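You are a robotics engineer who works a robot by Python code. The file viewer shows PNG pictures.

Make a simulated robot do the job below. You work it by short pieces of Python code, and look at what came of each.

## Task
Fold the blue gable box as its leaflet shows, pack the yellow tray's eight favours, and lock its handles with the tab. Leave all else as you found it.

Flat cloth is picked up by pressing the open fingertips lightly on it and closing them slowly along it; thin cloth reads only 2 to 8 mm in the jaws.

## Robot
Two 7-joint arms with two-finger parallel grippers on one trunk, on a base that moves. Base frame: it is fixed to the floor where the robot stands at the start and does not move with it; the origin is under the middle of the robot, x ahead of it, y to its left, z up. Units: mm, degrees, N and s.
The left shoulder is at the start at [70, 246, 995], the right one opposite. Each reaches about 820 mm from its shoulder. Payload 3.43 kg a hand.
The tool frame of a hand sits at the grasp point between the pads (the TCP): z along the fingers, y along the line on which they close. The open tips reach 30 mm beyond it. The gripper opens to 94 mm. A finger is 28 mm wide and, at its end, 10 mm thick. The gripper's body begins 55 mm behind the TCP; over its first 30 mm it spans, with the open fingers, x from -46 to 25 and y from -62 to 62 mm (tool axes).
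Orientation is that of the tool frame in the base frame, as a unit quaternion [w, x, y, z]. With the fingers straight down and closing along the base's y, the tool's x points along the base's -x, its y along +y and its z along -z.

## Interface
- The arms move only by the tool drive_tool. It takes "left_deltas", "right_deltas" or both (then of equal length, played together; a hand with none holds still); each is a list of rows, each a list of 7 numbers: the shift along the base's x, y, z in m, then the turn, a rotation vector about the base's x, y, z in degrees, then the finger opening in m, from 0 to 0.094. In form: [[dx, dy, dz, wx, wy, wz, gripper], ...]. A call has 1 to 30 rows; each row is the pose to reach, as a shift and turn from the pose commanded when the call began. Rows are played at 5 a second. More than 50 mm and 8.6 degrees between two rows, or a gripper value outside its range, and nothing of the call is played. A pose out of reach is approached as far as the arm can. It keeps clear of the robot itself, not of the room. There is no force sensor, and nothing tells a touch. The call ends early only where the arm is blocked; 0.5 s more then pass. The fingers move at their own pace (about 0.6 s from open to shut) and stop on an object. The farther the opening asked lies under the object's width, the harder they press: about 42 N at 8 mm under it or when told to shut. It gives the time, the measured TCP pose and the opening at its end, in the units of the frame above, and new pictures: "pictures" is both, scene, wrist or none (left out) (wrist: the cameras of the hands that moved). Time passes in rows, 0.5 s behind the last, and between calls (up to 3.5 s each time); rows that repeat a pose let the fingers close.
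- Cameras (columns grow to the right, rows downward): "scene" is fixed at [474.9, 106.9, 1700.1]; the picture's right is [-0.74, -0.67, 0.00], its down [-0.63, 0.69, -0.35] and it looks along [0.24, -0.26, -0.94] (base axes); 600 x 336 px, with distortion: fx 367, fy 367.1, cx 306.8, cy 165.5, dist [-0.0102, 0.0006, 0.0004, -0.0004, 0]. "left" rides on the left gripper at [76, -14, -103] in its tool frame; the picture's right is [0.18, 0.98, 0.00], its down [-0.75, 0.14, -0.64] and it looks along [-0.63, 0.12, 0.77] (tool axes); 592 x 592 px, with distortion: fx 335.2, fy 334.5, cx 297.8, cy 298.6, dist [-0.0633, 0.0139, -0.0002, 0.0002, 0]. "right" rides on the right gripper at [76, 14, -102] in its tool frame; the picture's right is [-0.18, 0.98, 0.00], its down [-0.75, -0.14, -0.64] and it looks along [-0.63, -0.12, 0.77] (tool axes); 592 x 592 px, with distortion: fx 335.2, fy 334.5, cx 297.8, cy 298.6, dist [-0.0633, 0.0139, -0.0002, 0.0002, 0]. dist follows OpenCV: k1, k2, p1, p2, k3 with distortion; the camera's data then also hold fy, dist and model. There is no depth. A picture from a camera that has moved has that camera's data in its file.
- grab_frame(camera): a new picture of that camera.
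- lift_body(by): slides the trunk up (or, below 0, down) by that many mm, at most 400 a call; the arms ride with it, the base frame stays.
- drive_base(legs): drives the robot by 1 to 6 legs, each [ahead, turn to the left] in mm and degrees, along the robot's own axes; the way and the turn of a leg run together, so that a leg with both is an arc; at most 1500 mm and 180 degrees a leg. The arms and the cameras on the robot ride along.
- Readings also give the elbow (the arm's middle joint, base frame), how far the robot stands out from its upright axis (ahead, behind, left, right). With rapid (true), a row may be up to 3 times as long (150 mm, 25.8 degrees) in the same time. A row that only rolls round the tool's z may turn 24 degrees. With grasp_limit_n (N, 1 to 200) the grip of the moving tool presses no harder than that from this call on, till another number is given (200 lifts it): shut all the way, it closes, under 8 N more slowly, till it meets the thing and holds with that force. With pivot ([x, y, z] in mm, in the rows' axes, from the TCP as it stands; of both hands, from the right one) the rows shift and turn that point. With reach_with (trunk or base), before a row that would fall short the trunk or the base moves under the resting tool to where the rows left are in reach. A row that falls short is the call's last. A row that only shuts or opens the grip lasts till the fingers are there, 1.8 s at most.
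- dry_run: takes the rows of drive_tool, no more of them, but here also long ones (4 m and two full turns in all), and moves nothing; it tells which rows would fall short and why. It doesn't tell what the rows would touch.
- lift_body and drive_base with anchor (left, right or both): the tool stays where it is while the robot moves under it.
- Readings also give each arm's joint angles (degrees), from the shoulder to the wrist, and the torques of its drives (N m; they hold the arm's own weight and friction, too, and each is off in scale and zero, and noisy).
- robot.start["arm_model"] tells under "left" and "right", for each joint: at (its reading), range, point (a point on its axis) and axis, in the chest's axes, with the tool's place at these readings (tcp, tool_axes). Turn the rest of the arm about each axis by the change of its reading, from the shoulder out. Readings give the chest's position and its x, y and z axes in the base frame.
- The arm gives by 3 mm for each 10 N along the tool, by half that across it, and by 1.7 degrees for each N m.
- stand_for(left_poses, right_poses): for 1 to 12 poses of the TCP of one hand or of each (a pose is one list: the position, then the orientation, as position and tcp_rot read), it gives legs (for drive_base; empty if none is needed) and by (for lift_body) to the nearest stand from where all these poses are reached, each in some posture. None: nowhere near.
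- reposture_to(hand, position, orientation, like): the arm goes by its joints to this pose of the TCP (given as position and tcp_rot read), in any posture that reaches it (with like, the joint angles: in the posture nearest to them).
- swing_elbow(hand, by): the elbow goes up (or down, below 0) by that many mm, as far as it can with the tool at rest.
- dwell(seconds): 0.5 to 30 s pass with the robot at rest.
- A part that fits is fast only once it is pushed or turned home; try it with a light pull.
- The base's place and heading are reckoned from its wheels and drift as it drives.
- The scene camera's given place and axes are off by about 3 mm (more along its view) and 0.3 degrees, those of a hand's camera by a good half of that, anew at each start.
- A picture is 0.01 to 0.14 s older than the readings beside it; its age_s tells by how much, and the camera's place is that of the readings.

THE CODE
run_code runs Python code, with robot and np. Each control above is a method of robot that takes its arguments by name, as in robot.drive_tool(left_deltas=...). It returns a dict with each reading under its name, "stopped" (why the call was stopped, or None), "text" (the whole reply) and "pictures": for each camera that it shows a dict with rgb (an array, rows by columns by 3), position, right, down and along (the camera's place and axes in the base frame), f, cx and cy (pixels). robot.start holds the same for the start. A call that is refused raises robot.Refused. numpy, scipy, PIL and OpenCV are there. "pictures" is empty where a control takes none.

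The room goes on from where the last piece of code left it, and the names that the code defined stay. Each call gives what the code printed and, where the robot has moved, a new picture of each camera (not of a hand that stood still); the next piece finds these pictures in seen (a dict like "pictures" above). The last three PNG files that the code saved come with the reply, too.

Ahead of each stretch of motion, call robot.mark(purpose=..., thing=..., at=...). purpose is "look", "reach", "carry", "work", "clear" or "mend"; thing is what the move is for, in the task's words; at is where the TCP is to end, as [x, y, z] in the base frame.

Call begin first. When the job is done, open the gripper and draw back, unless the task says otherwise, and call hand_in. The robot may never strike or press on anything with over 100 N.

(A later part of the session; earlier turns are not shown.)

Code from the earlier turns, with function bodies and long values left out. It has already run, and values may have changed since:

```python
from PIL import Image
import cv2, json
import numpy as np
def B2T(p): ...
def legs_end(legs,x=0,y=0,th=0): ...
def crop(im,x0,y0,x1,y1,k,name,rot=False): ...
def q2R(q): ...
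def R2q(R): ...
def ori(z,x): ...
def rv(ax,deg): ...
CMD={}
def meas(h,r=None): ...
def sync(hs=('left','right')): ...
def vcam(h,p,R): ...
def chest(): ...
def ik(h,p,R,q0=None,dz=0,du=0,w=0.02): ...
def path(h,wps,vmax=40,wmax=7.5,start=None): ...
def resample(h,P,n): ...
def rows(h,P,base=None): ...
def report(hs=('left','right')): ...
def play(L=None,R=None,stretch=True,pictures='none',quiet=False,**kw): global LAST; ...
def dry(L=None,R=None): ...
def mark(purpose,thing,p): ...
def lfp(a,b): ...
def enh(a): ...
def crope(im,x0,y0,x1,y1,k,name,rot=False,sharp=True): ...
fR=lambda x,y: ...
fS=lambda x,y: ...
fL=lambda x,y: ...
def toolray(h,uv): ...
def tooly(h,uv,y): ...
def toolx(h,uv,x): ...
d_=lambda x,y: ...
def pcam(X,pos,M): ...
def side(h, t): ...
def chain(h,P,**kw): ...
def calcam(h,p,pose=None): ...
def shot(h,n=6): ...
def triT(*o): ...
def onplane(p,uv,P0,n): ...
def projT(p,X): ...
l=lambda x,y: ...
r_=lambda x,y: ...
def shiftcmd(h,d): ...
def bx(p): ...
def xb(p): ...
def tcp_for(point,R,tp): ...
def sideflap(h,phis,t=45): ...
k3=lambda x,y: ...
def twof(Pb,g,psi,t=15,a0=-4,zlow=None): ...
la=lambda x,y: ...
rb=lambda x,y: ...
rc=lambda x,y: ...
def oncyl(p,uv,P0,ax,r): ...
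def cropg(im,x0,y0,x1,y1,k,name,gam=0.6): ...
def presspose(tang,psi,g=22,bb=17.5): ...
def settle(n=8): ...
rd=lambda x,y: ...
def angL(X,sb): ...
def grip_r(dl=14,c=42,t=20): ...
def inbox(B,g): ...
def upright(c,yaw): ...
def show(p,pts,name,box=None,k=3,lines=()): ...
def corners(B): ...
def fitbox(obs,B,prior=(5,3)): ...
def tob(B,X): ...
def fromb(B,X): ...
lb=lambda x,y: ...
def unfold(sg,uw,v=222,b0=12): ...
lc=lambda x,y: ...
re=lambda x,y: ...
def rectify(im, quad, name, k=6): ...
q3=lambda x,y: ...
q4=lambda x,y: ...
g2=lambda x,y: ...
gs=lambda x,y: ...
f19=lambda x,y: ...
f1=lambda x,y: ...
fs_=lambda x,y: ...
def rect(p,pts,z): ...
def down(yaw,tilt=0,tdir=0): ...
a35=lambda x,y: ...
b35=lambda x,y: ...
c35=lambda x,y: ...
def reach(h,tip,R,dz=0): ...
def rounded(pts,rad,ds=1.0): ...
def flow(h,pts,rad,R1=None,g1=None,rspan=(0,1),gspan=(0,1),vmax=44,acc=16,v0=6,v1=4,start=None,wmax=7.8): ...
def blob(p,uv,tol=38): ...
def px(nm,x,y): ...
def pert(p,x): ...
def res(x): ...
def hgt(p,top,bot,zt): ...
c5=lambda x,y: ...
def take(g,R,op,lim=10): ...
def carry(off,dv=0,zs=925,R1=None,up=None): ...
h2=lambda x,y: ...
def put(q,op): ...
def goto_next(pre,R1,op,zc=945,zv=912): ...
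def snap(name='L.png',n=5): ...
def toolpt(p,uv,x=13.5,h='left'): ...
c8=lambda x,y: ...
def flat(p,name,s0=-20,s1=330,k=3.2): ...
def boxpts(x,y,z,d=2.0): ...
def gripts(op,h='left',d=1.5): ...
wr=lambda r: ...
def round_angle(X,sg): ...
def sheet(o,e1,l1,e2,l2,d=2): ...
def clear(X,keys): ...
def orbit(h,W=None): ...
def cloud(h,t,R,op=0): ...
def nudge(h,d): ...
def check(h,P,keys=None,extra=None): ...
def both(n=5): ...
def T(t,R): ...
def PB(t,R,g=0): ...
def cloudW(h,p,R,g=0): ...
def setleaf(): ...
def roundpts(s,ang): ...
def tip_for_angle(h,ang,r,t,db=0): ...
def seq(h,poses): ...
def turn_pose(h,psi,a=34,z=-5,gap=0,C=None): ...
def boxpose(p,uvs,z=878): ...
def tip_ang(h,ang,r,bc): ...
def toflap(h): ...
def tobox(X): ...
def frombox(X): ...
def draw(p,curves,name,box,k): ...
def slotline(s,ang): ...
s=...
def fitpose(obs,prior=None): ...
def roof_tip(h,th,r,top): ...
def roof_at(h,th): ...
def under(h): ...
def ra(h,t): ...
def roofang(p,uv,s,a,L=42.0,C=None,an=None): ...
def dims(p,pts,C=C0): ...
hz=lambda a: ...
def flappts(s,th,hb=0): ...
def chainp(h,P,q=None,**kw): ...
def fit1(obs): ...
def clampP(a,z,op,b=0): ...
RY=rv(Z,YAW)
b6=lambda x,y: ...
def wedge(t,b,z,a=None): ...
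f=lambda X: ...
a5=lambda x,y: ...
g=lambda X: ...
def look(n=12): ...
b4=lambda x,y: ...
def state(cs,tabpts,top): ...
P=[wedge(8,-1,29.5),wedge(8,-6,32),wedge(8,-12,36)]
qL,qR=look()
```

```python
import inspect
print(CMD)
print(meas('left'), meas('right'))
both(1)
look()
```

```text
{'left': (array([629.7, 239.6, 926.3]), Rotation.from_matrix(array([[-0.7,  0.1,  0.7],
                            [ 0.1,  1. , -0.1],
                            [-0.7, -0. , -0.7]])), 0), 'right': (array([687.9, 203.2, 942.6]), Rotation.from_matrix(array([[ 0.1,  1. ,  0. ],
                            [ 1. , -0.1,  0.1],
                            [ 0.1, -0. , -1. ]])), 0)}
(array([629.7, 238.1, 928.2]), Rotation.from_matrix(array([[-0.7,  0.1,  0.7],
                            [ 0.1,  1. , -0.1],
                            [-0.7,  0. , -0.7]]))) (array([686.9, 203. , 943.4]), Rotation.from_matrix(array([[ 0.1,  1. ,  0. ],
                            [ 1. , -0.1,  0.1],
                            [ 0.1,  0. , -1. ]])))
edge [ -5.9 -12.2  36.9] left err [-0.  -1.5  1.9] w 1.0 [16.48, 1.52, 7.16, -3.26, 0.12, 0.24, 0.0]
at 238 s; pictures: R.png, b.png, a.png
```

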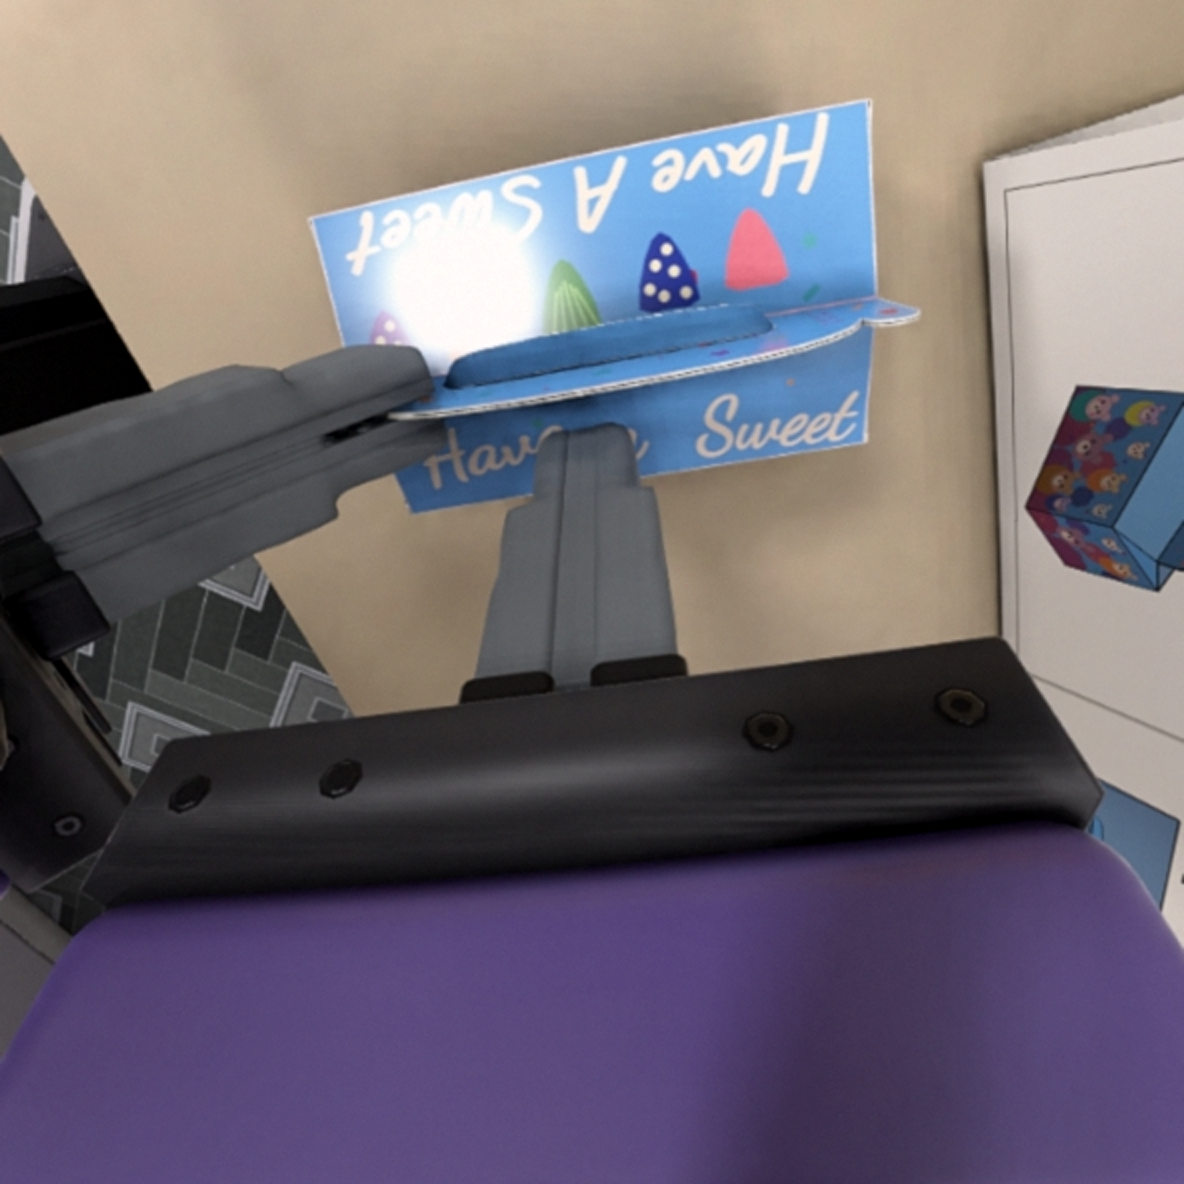

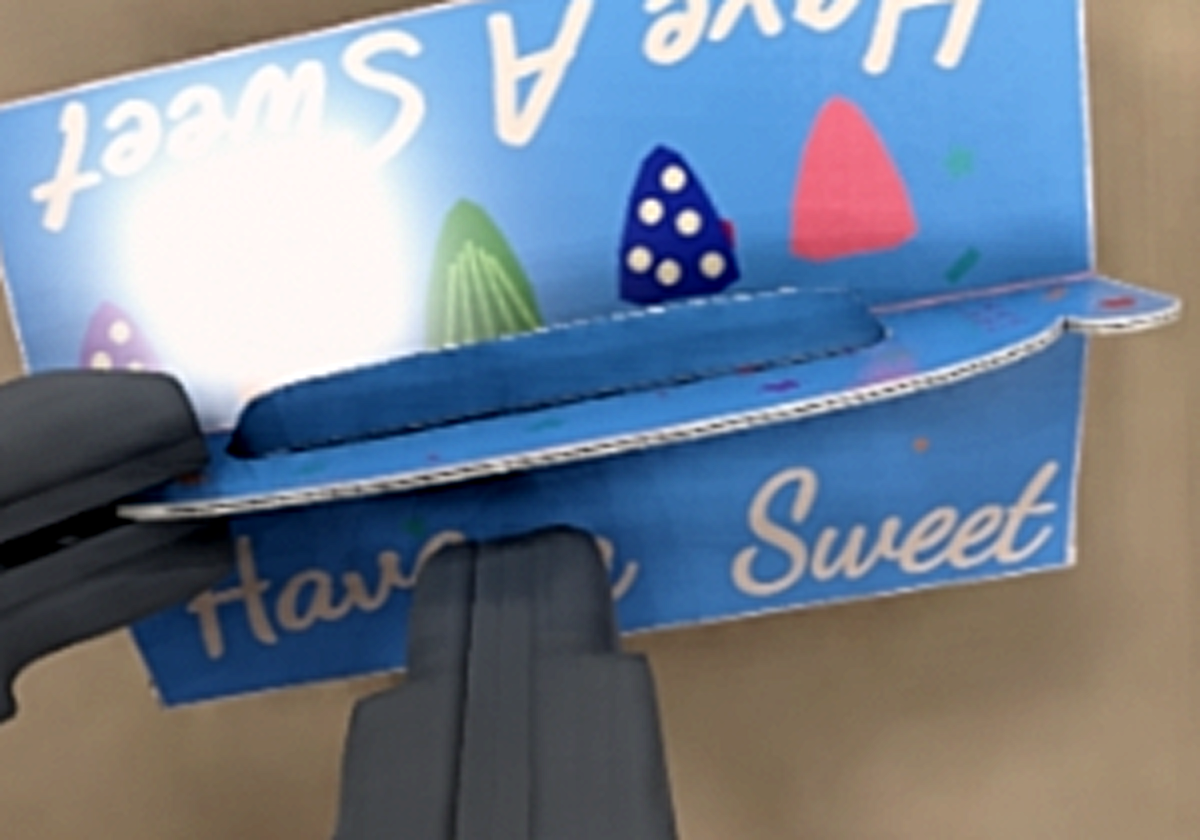

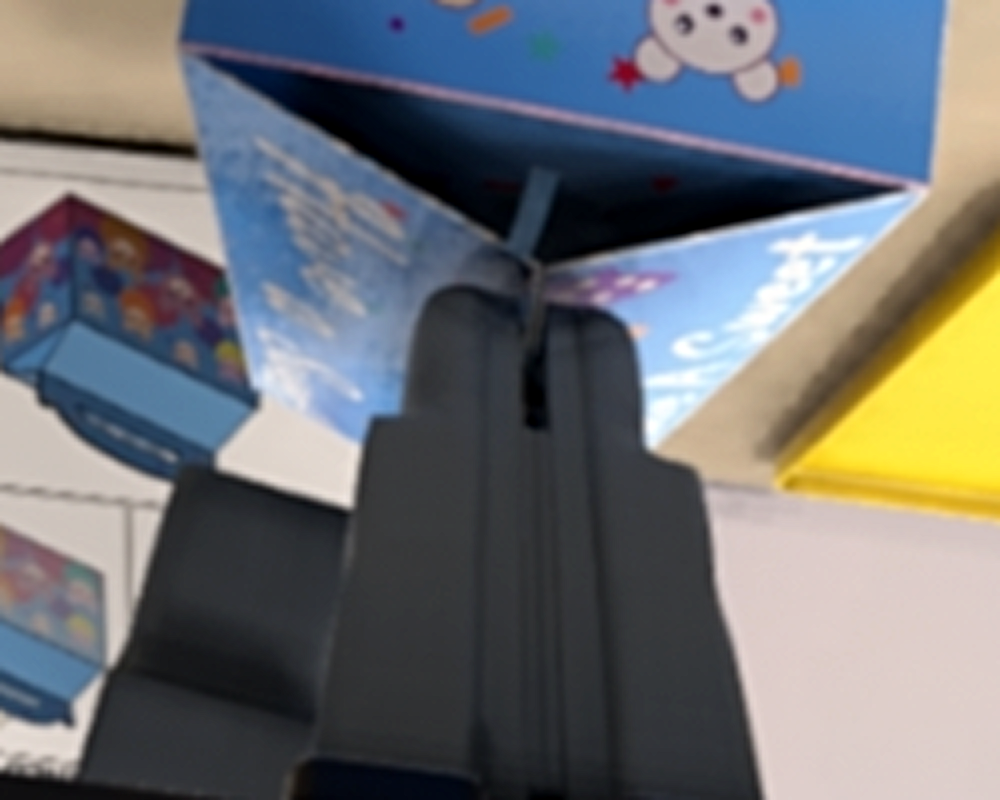

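```python
import os,glob,time
fs=sorted(glob.glob('*.png'),key=os.path.getmtime)
print(os.getcwd(),[(f,Image.open(f).size) for f in fs])
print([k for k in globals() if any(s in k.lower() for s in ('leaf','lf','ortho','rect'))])
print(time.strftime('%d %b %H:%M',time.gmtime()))
a=shot('left',4)
Image.fromarray(cv2.resize(enh(a['rgb'])[::-1,::-1],None,fx=2,fy=2,interpolation=cv2.INTER_CUBIC)).save('L.png')
s=shot('scene',4)
Image.fromarray(cv2.resize(s['rgb'].astype(np.uint8),None,fx=2,fy=2,interpolation=cv2.INTER_CUBIC)).save('S.png')
```

```text
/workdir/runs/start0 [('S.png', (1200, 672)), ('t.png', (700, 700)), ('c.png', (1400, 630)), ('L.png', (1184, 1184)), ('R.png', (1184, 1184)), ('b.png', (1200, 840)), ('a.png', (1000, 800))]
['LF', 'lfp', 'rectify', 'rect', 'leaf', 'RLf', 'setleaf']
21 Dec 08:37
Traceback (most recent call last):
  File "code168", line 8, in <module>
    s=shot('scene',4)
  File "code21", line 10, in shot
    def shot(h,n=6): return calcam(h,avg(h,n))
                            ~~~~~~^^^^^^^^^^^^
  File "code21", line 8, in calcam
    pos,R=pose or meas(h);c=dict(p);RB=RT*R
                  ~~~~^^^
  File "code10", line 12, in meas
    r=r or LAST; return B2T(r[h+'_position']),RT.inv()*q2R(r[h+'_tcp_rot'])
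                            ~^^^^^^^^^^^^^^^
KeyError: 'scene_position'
at 238 s; pictures: L.png
```

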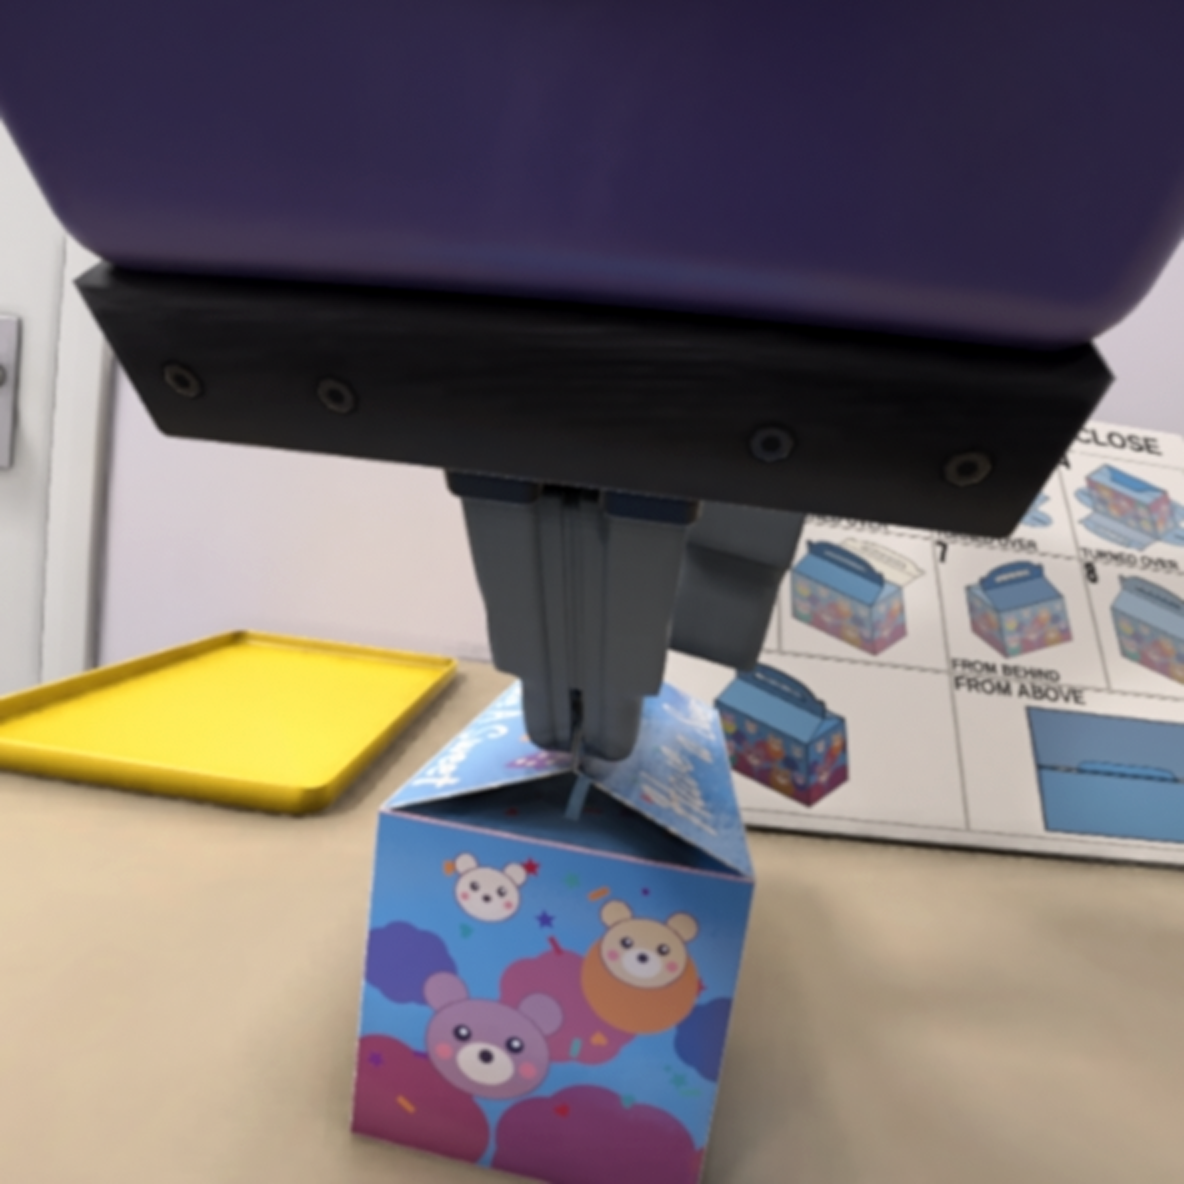

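```python
p=clampP(-55.5,19.5,14)
L=path('left',[clampP(-55.5,17.6,5),clampP(-55.5,18.6,10),p])
mark('clear','handles of the gable box',p[0])
play(L=L)
a,b=look()
```

```text
t 239.5 chest z 1256.9
left at [631.  239.3 929.4] err [ 1.4 -0.3  0.3] rot err [ 0.3 -0.1 -0.3] w 14.5 q [102.9, 0.6, 46.1, 110.7, 15.9, 77.2, -71.9]
edge [ -5.8 -12.1  36.9] left err [ 1.4 -0.3  0.3] w 14.5 [16.08, 0.91, 7.39, -3.57, 0.07, 0.17, 0.06]
at 240 s; pictures: scene, left, b.png, a.png
```

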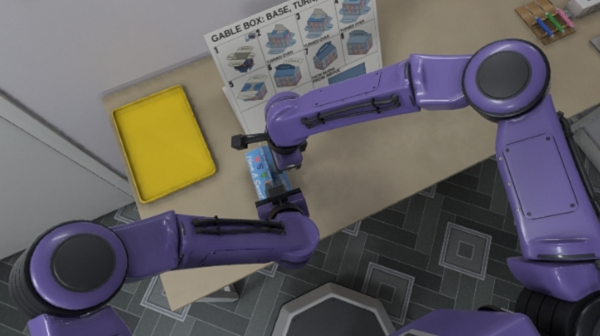

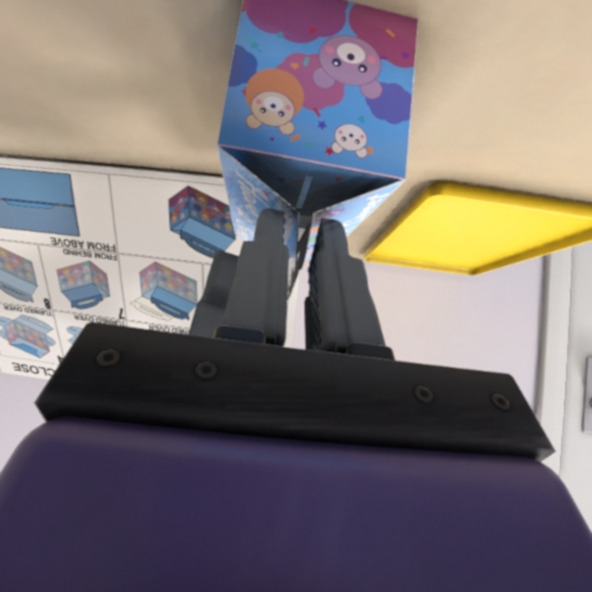

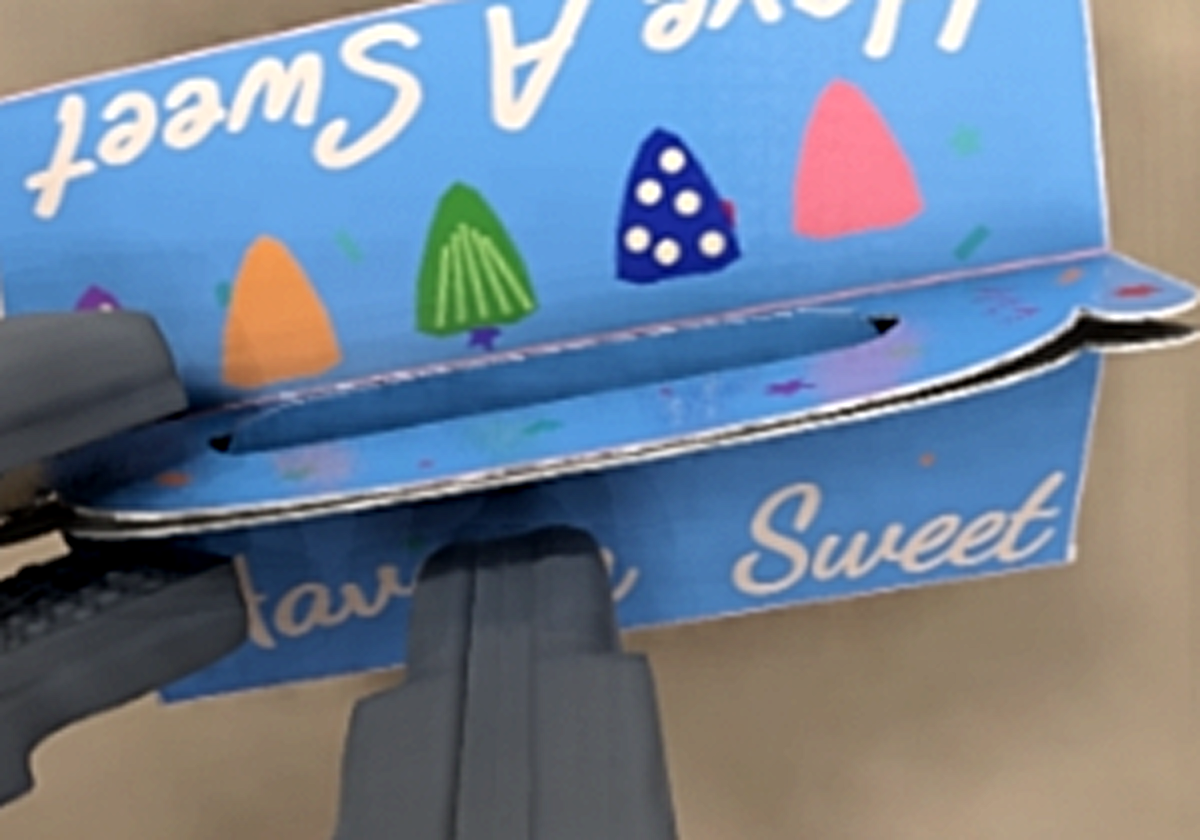

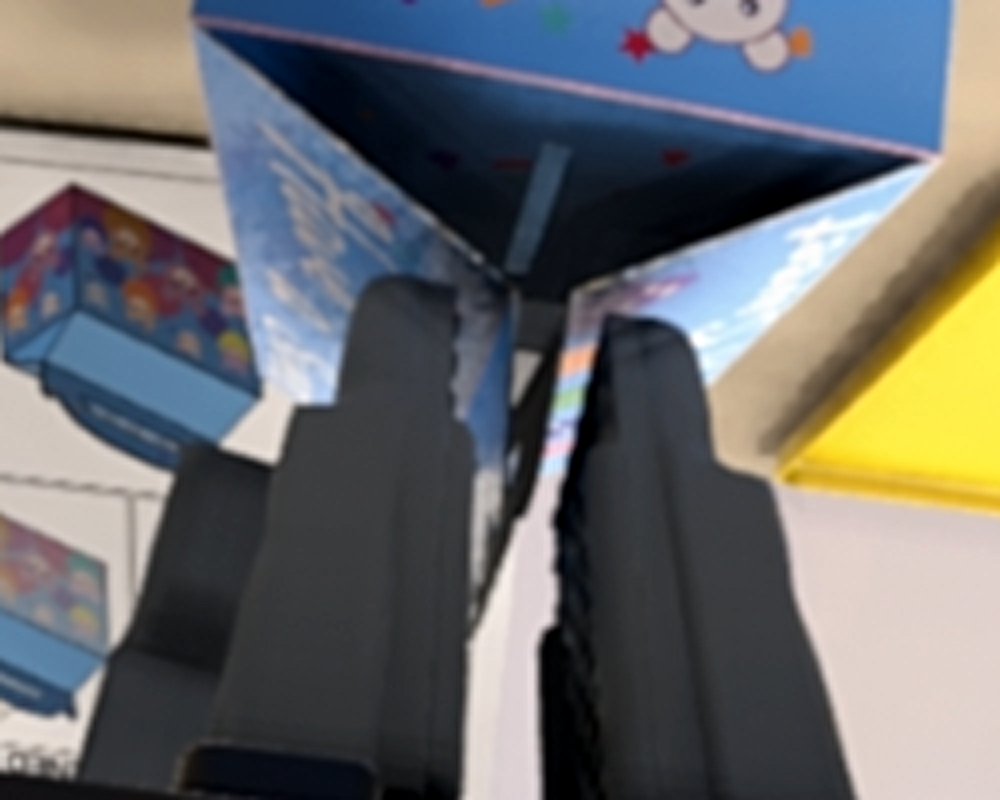

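```python
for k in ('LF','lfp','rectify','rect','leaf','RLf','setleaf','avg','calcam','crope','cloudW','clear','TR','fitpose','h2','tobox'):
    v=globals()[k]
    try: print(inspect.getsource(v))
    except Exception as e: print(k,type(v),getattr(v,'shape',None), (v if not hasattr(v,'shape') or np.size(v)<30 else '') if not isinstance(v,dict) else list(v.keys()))
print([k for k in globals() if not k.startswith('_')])
```

```text
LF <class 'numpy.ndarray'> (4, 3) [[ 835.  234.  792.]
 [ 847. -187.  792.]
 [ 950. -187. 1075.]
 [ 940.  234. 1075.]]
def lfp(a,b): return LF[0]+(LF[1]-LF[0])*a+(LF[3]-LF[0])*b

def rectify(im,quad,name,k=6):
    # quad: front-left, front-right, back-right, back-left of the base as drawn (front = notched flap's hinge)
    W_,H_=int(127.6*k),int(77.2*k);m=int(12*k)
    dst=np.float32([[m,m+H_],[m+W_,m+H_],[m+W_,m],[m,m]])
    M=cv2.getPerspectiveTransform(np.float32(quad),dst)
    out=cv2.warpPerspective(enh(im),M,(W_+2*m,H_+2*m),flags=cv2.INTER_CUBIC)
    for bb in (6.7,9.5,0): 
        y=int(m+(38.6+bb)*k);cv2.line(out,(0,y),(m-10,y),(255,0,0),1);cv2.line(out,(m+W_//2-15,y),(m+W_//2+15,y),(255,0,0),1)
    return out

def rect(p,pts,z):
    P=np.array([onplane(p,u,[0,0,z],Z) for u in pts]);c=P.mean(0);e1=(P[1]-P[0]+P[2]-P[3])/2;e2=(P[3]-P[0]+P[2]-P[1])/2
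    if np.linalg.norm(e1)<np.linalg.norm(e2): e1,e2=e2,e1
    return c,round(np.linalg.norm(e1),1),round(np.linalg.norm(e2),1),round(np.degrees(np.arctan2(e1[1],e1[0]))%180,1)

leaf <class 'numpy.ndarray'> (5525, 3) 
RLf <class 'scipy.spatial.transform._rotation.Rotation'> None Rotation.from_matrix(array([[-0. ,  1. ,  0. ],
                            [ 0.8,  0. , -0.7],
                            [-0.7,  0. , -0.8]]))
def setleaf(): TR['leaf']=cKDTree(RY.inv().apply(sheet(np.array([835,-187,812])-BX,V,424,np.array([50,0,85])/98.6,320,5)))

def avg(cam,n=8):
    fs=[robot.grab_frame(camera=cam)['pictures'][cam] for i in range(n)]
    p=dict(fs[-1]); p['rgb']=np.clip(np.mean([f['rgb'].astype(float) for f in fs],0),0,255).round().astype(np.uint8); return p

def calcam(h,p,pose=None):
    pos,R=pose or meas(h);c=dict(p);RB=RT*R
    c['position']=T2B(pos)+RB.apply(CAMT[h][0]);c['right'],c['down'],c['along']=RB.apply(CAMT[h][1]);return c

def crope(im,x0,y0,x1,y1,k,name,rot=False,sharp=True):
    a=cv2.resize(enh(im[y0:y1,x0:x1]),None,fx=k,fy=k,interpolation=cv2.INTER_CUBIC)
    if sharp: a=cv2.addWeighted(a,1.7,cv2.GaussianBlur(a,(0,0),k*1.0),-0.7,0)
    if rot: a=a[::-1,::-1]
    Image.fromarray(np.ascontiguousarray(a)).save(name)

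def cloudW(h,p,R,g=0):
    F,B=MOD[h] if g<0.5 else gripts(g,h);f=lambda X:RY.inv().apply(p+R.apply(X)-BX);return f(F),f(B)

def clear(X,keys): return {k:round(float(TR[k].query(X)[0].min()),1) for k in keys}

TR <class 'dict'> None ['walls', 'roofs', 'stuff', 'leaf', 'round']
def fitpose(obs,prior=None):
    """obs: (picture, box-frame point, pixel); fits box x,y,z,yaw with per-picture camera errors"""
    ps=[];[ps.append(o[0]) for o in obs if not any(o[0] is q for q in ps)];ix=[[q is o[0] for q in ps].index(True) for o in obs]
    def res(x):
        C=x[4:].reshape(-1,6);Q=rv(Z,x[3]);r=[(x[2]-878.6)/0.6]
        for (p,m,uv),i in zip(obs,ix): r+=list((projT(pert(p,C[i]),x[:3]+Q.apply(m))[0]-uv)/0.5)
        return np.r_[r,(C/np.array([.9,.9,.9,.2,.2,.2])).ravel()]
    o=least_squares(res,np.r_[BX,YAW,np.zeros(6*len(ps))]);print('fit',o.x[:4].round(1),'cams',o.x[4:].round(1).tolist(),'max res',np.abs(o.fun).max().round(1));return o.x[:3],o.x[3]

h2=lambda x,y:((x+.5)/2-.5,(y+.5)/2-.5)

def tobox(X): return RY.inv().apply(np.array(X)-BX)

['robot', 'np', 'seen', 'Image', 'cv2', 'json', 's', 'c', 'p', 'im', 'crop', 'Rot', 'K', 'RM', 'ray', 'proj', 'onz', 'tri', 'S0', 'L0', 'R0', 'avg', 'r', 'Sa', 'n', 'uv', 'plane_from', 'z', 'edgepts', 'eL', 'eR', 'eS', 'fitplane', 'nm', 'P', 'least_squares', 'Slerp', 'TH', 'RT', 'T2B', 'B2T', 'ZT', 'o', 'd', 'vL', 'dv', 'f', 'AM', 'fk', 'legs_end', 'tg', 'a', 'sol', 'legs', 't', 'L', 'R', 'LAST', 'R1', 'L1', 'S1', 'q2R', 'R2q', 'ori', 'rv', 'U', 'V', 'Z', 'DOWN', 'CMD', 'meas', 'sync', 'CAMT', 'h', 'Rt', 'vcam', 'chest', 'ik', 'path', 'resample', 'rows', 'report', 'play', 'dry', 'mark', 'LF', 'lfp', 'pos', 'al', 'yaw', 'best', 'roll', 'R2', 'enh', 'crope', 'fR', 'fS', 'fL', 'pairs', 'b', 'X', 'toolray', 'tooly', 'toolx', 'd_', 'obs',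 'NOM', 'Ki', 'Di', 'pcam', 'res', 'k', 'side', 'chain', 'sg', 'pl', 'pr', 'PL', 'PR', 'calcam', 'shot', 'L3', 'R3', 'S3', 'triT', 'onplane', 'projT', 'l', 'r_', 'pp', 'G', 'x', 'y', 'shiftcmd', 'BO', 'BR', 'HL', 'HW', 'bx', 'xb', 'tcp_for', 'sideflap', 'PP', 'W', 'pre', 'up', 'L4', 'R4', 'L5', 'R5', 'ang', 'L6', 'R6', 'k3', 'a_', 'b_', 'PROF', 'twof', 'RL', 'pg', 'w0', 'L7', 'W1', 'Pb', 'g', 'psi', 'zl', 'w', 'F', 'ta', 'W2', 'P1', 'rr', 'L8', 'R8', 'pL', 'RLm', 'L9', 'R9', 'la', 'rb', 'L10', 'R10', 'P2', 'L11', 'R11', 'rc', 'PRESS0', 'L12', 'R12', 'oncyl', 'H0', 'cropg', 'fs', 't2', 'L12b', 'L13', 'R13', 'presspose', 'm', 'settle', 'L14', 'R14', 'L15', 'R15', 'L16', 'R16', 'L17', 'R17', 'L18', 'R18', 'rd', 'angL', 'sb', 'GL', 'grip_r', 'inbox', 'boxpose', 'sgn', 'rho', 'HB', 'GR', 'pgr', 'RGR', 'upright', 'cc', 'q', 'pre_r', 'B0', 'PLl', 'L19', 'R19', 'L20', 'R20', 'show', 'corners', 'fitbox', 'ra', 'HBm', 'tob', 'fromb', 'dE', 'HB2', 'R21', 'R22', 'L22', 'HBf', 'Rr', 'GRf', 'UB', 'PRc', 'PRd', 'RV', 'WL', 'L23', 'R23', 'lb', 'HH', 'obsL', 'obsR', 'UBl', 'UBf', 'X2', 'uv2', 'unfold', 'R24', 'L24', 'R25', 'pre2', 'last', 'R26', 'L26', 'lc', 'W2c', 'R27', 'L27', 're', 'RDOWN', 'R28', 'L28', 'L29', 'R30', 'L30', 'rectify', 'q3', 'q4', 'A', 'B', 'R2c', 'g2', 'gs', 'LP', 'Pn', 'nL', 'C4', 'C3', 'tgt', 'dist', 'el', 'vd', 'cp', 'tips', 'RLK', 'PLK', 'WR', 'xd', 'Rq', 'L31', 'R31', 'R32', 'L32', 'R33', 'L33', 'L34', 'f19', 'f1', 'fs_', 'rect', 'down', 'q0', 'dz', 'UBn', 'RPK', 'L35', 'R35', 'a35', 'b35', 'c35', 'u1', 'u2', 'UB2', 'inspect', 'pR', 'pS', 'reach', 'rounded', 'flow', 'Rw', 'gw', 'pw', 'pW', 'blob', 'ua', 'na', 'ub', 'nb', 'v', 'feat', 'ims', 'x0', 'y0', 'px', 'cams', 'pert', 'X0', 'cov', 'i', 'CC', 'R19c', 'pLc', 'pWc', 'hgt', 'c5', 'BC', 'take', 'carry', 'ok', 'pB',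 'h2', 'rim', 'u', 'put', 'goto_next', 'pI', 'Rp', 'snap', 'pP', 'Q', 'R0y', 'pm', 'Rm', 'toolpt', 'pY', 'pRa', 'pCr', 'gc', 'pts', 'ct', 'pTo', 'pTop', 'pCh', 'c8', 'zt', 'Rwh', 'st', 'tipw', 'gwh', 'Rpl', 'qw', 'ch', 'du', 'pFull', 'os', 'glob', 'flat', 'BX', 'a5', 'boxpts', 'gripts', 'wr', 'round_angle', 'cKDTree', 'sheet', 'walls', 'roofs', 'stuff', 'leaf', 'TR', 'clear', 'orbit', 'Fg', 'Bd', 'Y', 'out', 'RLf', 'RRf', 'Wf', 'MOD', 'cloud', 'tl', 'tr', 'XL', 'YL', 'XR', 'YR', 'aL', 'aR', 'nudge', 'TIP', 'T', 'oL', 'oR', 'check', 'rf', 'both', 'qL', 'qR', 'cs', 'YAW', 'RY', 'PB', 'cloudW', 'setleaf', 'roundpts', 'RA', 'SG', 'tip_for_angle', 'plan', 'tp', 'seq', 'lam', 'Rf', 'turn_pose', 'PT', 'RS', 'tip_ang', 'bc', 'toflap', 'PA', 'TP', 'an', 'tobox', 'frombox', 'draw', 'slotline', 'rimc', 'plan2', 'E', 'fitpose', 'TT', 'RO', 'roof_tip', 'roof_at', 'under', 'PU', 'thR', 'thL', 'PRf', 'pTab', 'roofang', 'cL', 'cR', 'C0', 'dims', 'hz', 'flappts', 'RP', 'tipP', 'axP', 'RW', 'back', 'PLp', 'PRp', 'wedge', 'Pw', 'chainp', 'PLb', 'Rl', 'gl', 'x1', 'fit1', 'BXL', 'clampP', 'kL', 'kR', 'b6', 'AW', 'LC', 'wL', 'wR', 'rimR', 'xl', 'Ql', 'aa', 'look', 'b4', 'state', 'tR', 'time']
at 240 s; pictures: none, as the robot has not moved
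```

```python
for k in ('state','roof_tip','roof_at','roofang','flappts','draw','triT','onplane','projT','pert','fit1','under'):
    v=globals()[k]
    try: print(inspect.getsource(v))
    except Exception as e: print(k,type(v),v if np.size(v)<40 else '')
for k in ('dims','hz','BXL','HL','HW','AW','LC','xl','Ql','x1','PROF','axP','tipP'):
    v=globals()[k]; print(k, v if np.size(v)<40 else type(v))
a1=shot('left',16);b1=shot('right',16)
crope(a1['rgb'],250,170,360,290,10,'a.png',rot=True)
crope(b1['rgb'],165,120,320,240,8,'b.png')
crope(b1['rgb'],330,110,485,230,8,'c.png')
```

```text
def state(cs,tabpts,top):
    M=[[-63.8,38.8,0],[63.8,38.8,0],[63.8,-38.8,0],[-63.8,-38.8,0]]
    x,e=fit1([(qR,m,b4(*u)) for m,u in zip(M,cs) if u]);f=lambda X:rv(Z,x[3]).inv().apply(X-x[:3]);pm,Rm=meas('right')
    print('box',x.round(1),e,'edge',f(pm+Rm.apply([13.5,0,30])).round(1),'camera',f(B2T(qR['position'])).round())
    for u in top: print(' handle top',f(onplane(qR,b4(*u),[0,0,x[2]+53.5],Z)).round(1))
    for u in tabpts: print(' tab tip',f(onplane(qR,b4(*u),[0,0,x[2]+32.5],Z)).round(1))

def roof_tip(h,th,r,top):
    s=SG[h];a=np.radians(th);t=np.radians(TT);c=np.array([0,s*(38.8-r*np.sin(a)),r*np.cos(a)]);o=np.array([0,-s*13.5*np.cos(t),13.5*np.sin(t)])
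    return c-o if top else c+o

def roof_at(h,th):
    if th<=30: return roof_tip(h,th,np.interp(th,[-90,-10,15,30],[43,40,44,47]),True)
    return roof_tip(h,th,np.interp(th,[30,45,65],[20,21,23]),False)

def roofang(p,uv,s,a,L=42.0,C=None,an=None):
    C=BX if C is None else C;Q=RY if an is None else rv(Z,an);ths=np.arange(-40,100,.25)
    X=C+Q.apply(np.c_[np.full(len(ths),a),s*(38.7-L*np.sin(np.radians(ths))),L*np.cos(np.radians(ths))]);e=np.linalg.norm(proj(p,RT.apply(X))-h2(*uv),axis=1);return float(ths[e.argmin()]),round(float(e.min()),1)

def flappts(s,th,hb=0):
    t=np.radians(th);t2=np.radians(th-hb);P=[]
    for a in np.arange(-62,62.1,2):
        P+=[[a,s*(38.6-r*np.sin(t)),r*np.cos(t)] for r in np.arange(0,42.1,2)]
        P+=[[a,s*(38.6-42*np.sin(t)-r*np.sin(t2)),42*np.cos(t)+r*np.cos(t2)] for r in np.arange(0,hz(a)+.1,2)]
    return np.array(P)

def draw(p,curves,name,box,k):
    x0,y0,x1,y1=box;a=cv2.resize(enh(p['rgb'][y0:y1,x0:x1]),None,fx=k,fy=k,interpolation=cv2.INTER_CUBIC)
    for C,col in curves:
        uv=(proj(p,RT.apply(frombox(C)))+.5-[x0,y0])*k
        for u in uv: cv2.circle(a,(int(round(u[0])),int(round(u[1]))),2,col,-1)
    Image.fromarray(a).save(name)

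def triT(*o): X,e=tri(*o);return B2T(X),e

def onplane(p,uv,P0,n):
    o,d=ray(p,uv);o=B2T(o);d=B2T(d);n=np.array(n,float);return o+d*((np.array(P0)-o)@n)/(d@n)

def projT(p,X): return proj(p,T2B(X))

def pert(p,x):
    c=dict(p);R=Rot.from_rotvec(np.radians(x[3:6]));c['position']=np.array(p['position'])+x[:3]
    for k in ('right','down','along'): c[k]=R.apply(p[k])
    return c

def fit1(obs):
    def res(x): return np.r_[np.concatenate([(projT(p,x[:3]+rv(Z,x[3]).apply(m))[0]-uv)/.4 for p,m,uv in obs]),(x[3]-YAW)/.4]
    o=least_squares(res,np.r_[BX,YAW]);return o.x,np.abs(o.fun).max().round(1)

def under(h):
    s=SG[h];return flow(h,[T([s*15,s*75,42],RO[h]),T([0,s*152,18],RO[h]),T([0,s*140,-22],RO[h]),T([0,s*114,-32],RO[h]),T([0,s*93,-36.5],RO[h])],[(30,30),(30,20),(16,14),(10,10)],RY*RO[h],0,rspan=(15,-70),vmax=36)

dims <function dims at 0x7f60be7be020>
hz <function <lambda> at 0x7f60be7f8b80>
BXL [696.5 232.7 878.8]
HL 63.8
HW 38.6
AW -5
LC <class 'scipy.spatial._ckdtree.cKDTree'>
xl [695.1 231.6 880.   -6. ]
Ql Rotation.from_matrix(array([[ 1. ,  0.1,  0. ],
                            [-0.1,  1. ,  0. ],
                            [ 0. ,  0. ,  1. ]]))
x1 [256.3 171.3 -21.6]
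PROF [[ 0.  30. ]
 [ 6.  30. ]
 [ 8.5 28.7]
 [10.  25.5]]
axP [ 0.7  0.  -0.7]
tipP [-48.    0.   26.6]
at 240 s; pictures: a.png, b.png, c.png
```

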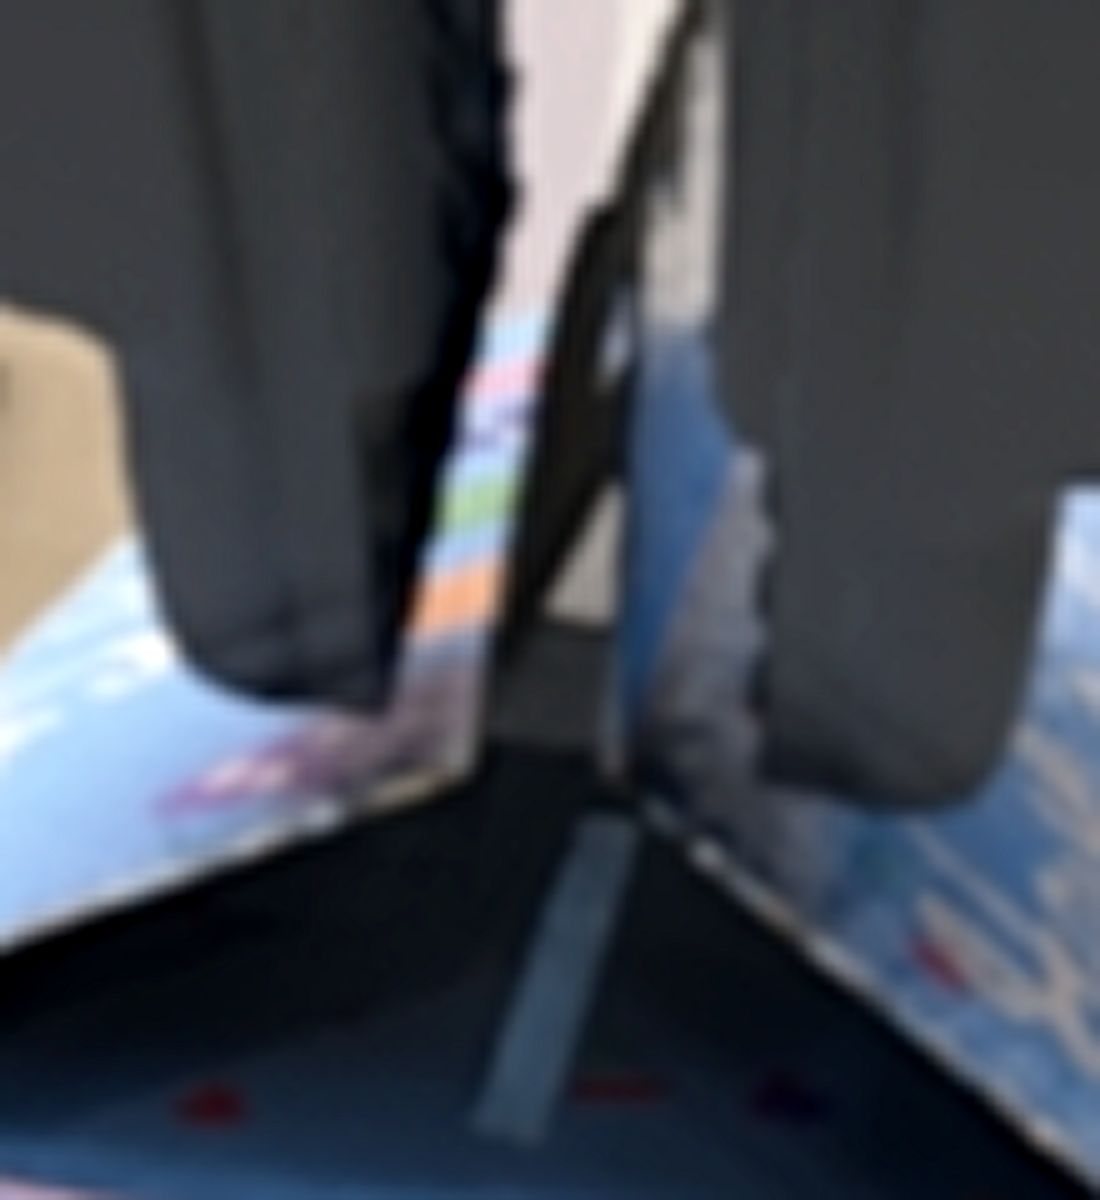

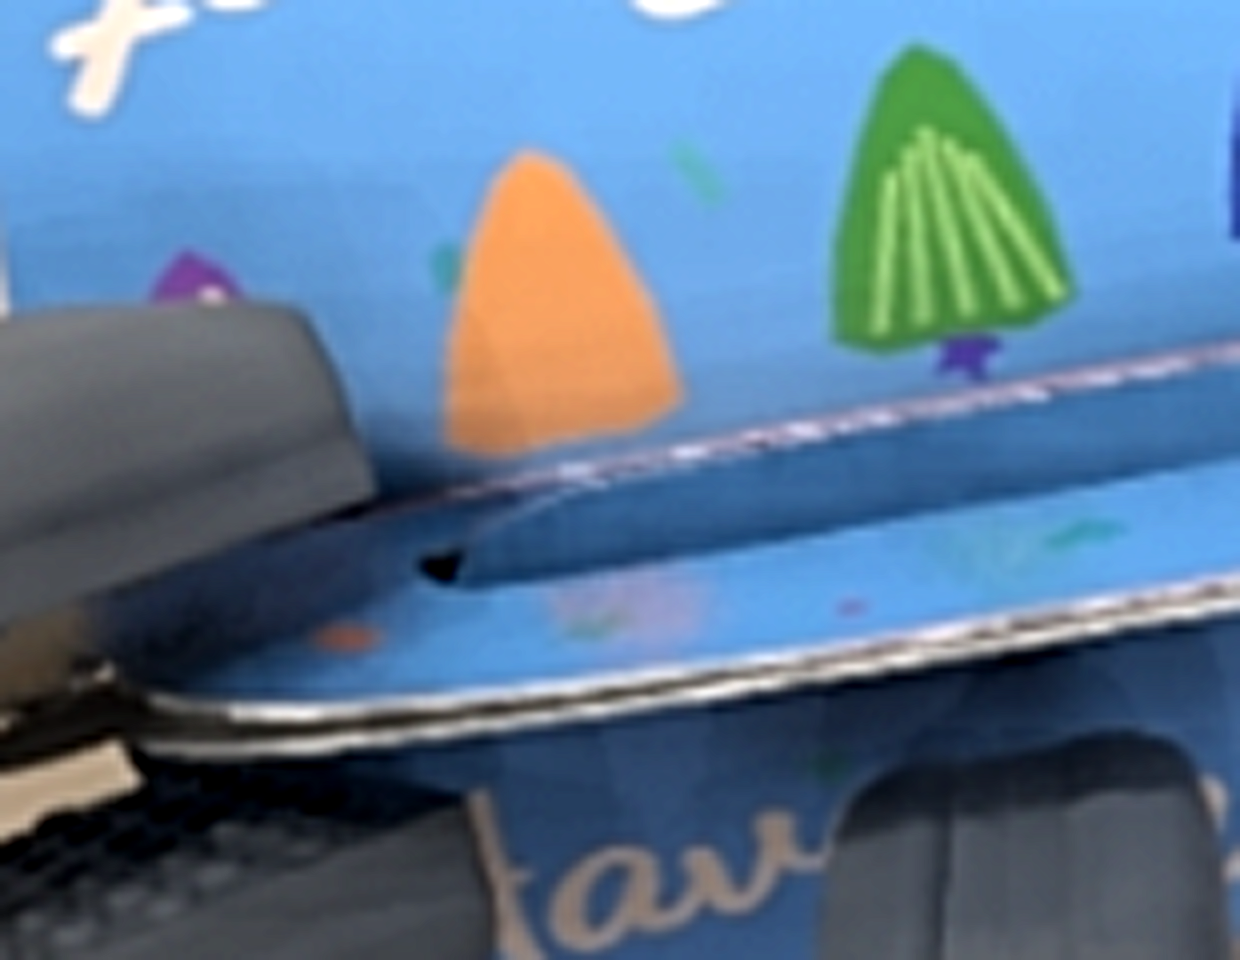

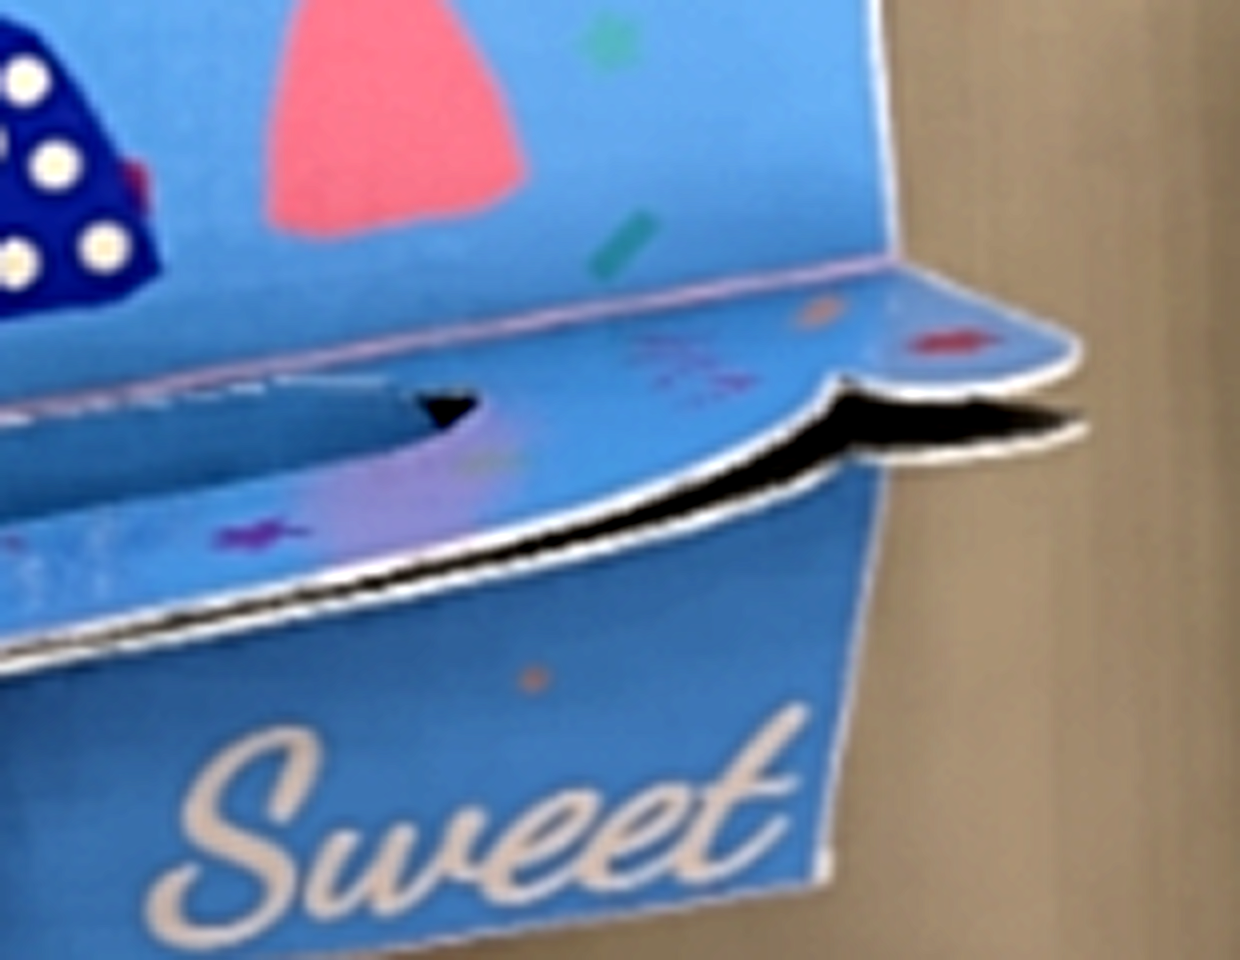

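```python
ra_=lambda x,y:(360-(x+.5)/10-.5,290-(y+.5)/10-.5)
A_=RY.apply([1,0,0])
def onA(p,uv,a): return tobox(onplane(p,uv,frombox([a,0,0]),A_))
for nm,uv,aa_ in (('ridge L',(468,775),-63.8),('ridge R',(622,782),-63.8),('fing L',(385,708),-54.2),('fing R',(765,780),-54.2),('ear L',(600,210),-66),('ear R',(640,215),-66)):
    print(nm,onA(a1,ra_(*uv),aa_).round(1))
# rim corners
for uv in ((219.2,146.5),(404.5,179.3)): print('rim',onA(a1,uv,-63.8).round(1))
pm,Rm=meas('left')
for s in (1,-1): print('pad corner',tobox(pm+Rm.apply([13.5,s*7.25,30])).round(1))
print('cam L',tobox(B2T(a1['position'])).round(1),'cam R',tobox(B2T(b1['position'])).round(1))
# leaflet in the left picture
crope(a1['rgb'],0,150,250,380,5,'a.png',rot=True)
crope(qR['rgb'],165,120,485,240,4,'b.png');crope(b1['rgb'],165,120,485,240,4,'c.png')
```

```text
ridge L [-63.8   3.4  22. ]
ridge R [-63.8  -2.7  22.7]
fing L [-54.2   8.5  20.8]
fing R [-54.2  -7.8  20.3]
ear L [-66.    0.7  45.4]
ear R [-66.   -0.8  45.4]
rim [-63.8 -35.9   1.8]
rim [-63.8  39.8   1.6]
pad corner [-53.5   7.8  19.9]
pad corner [-53.6  -6.7  19.8]
cam L [-189.5  -13.    68.4] cam R [  9.2  29.7 175.9]
at 240 s; pictures: a.png, b.png, c.png
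```

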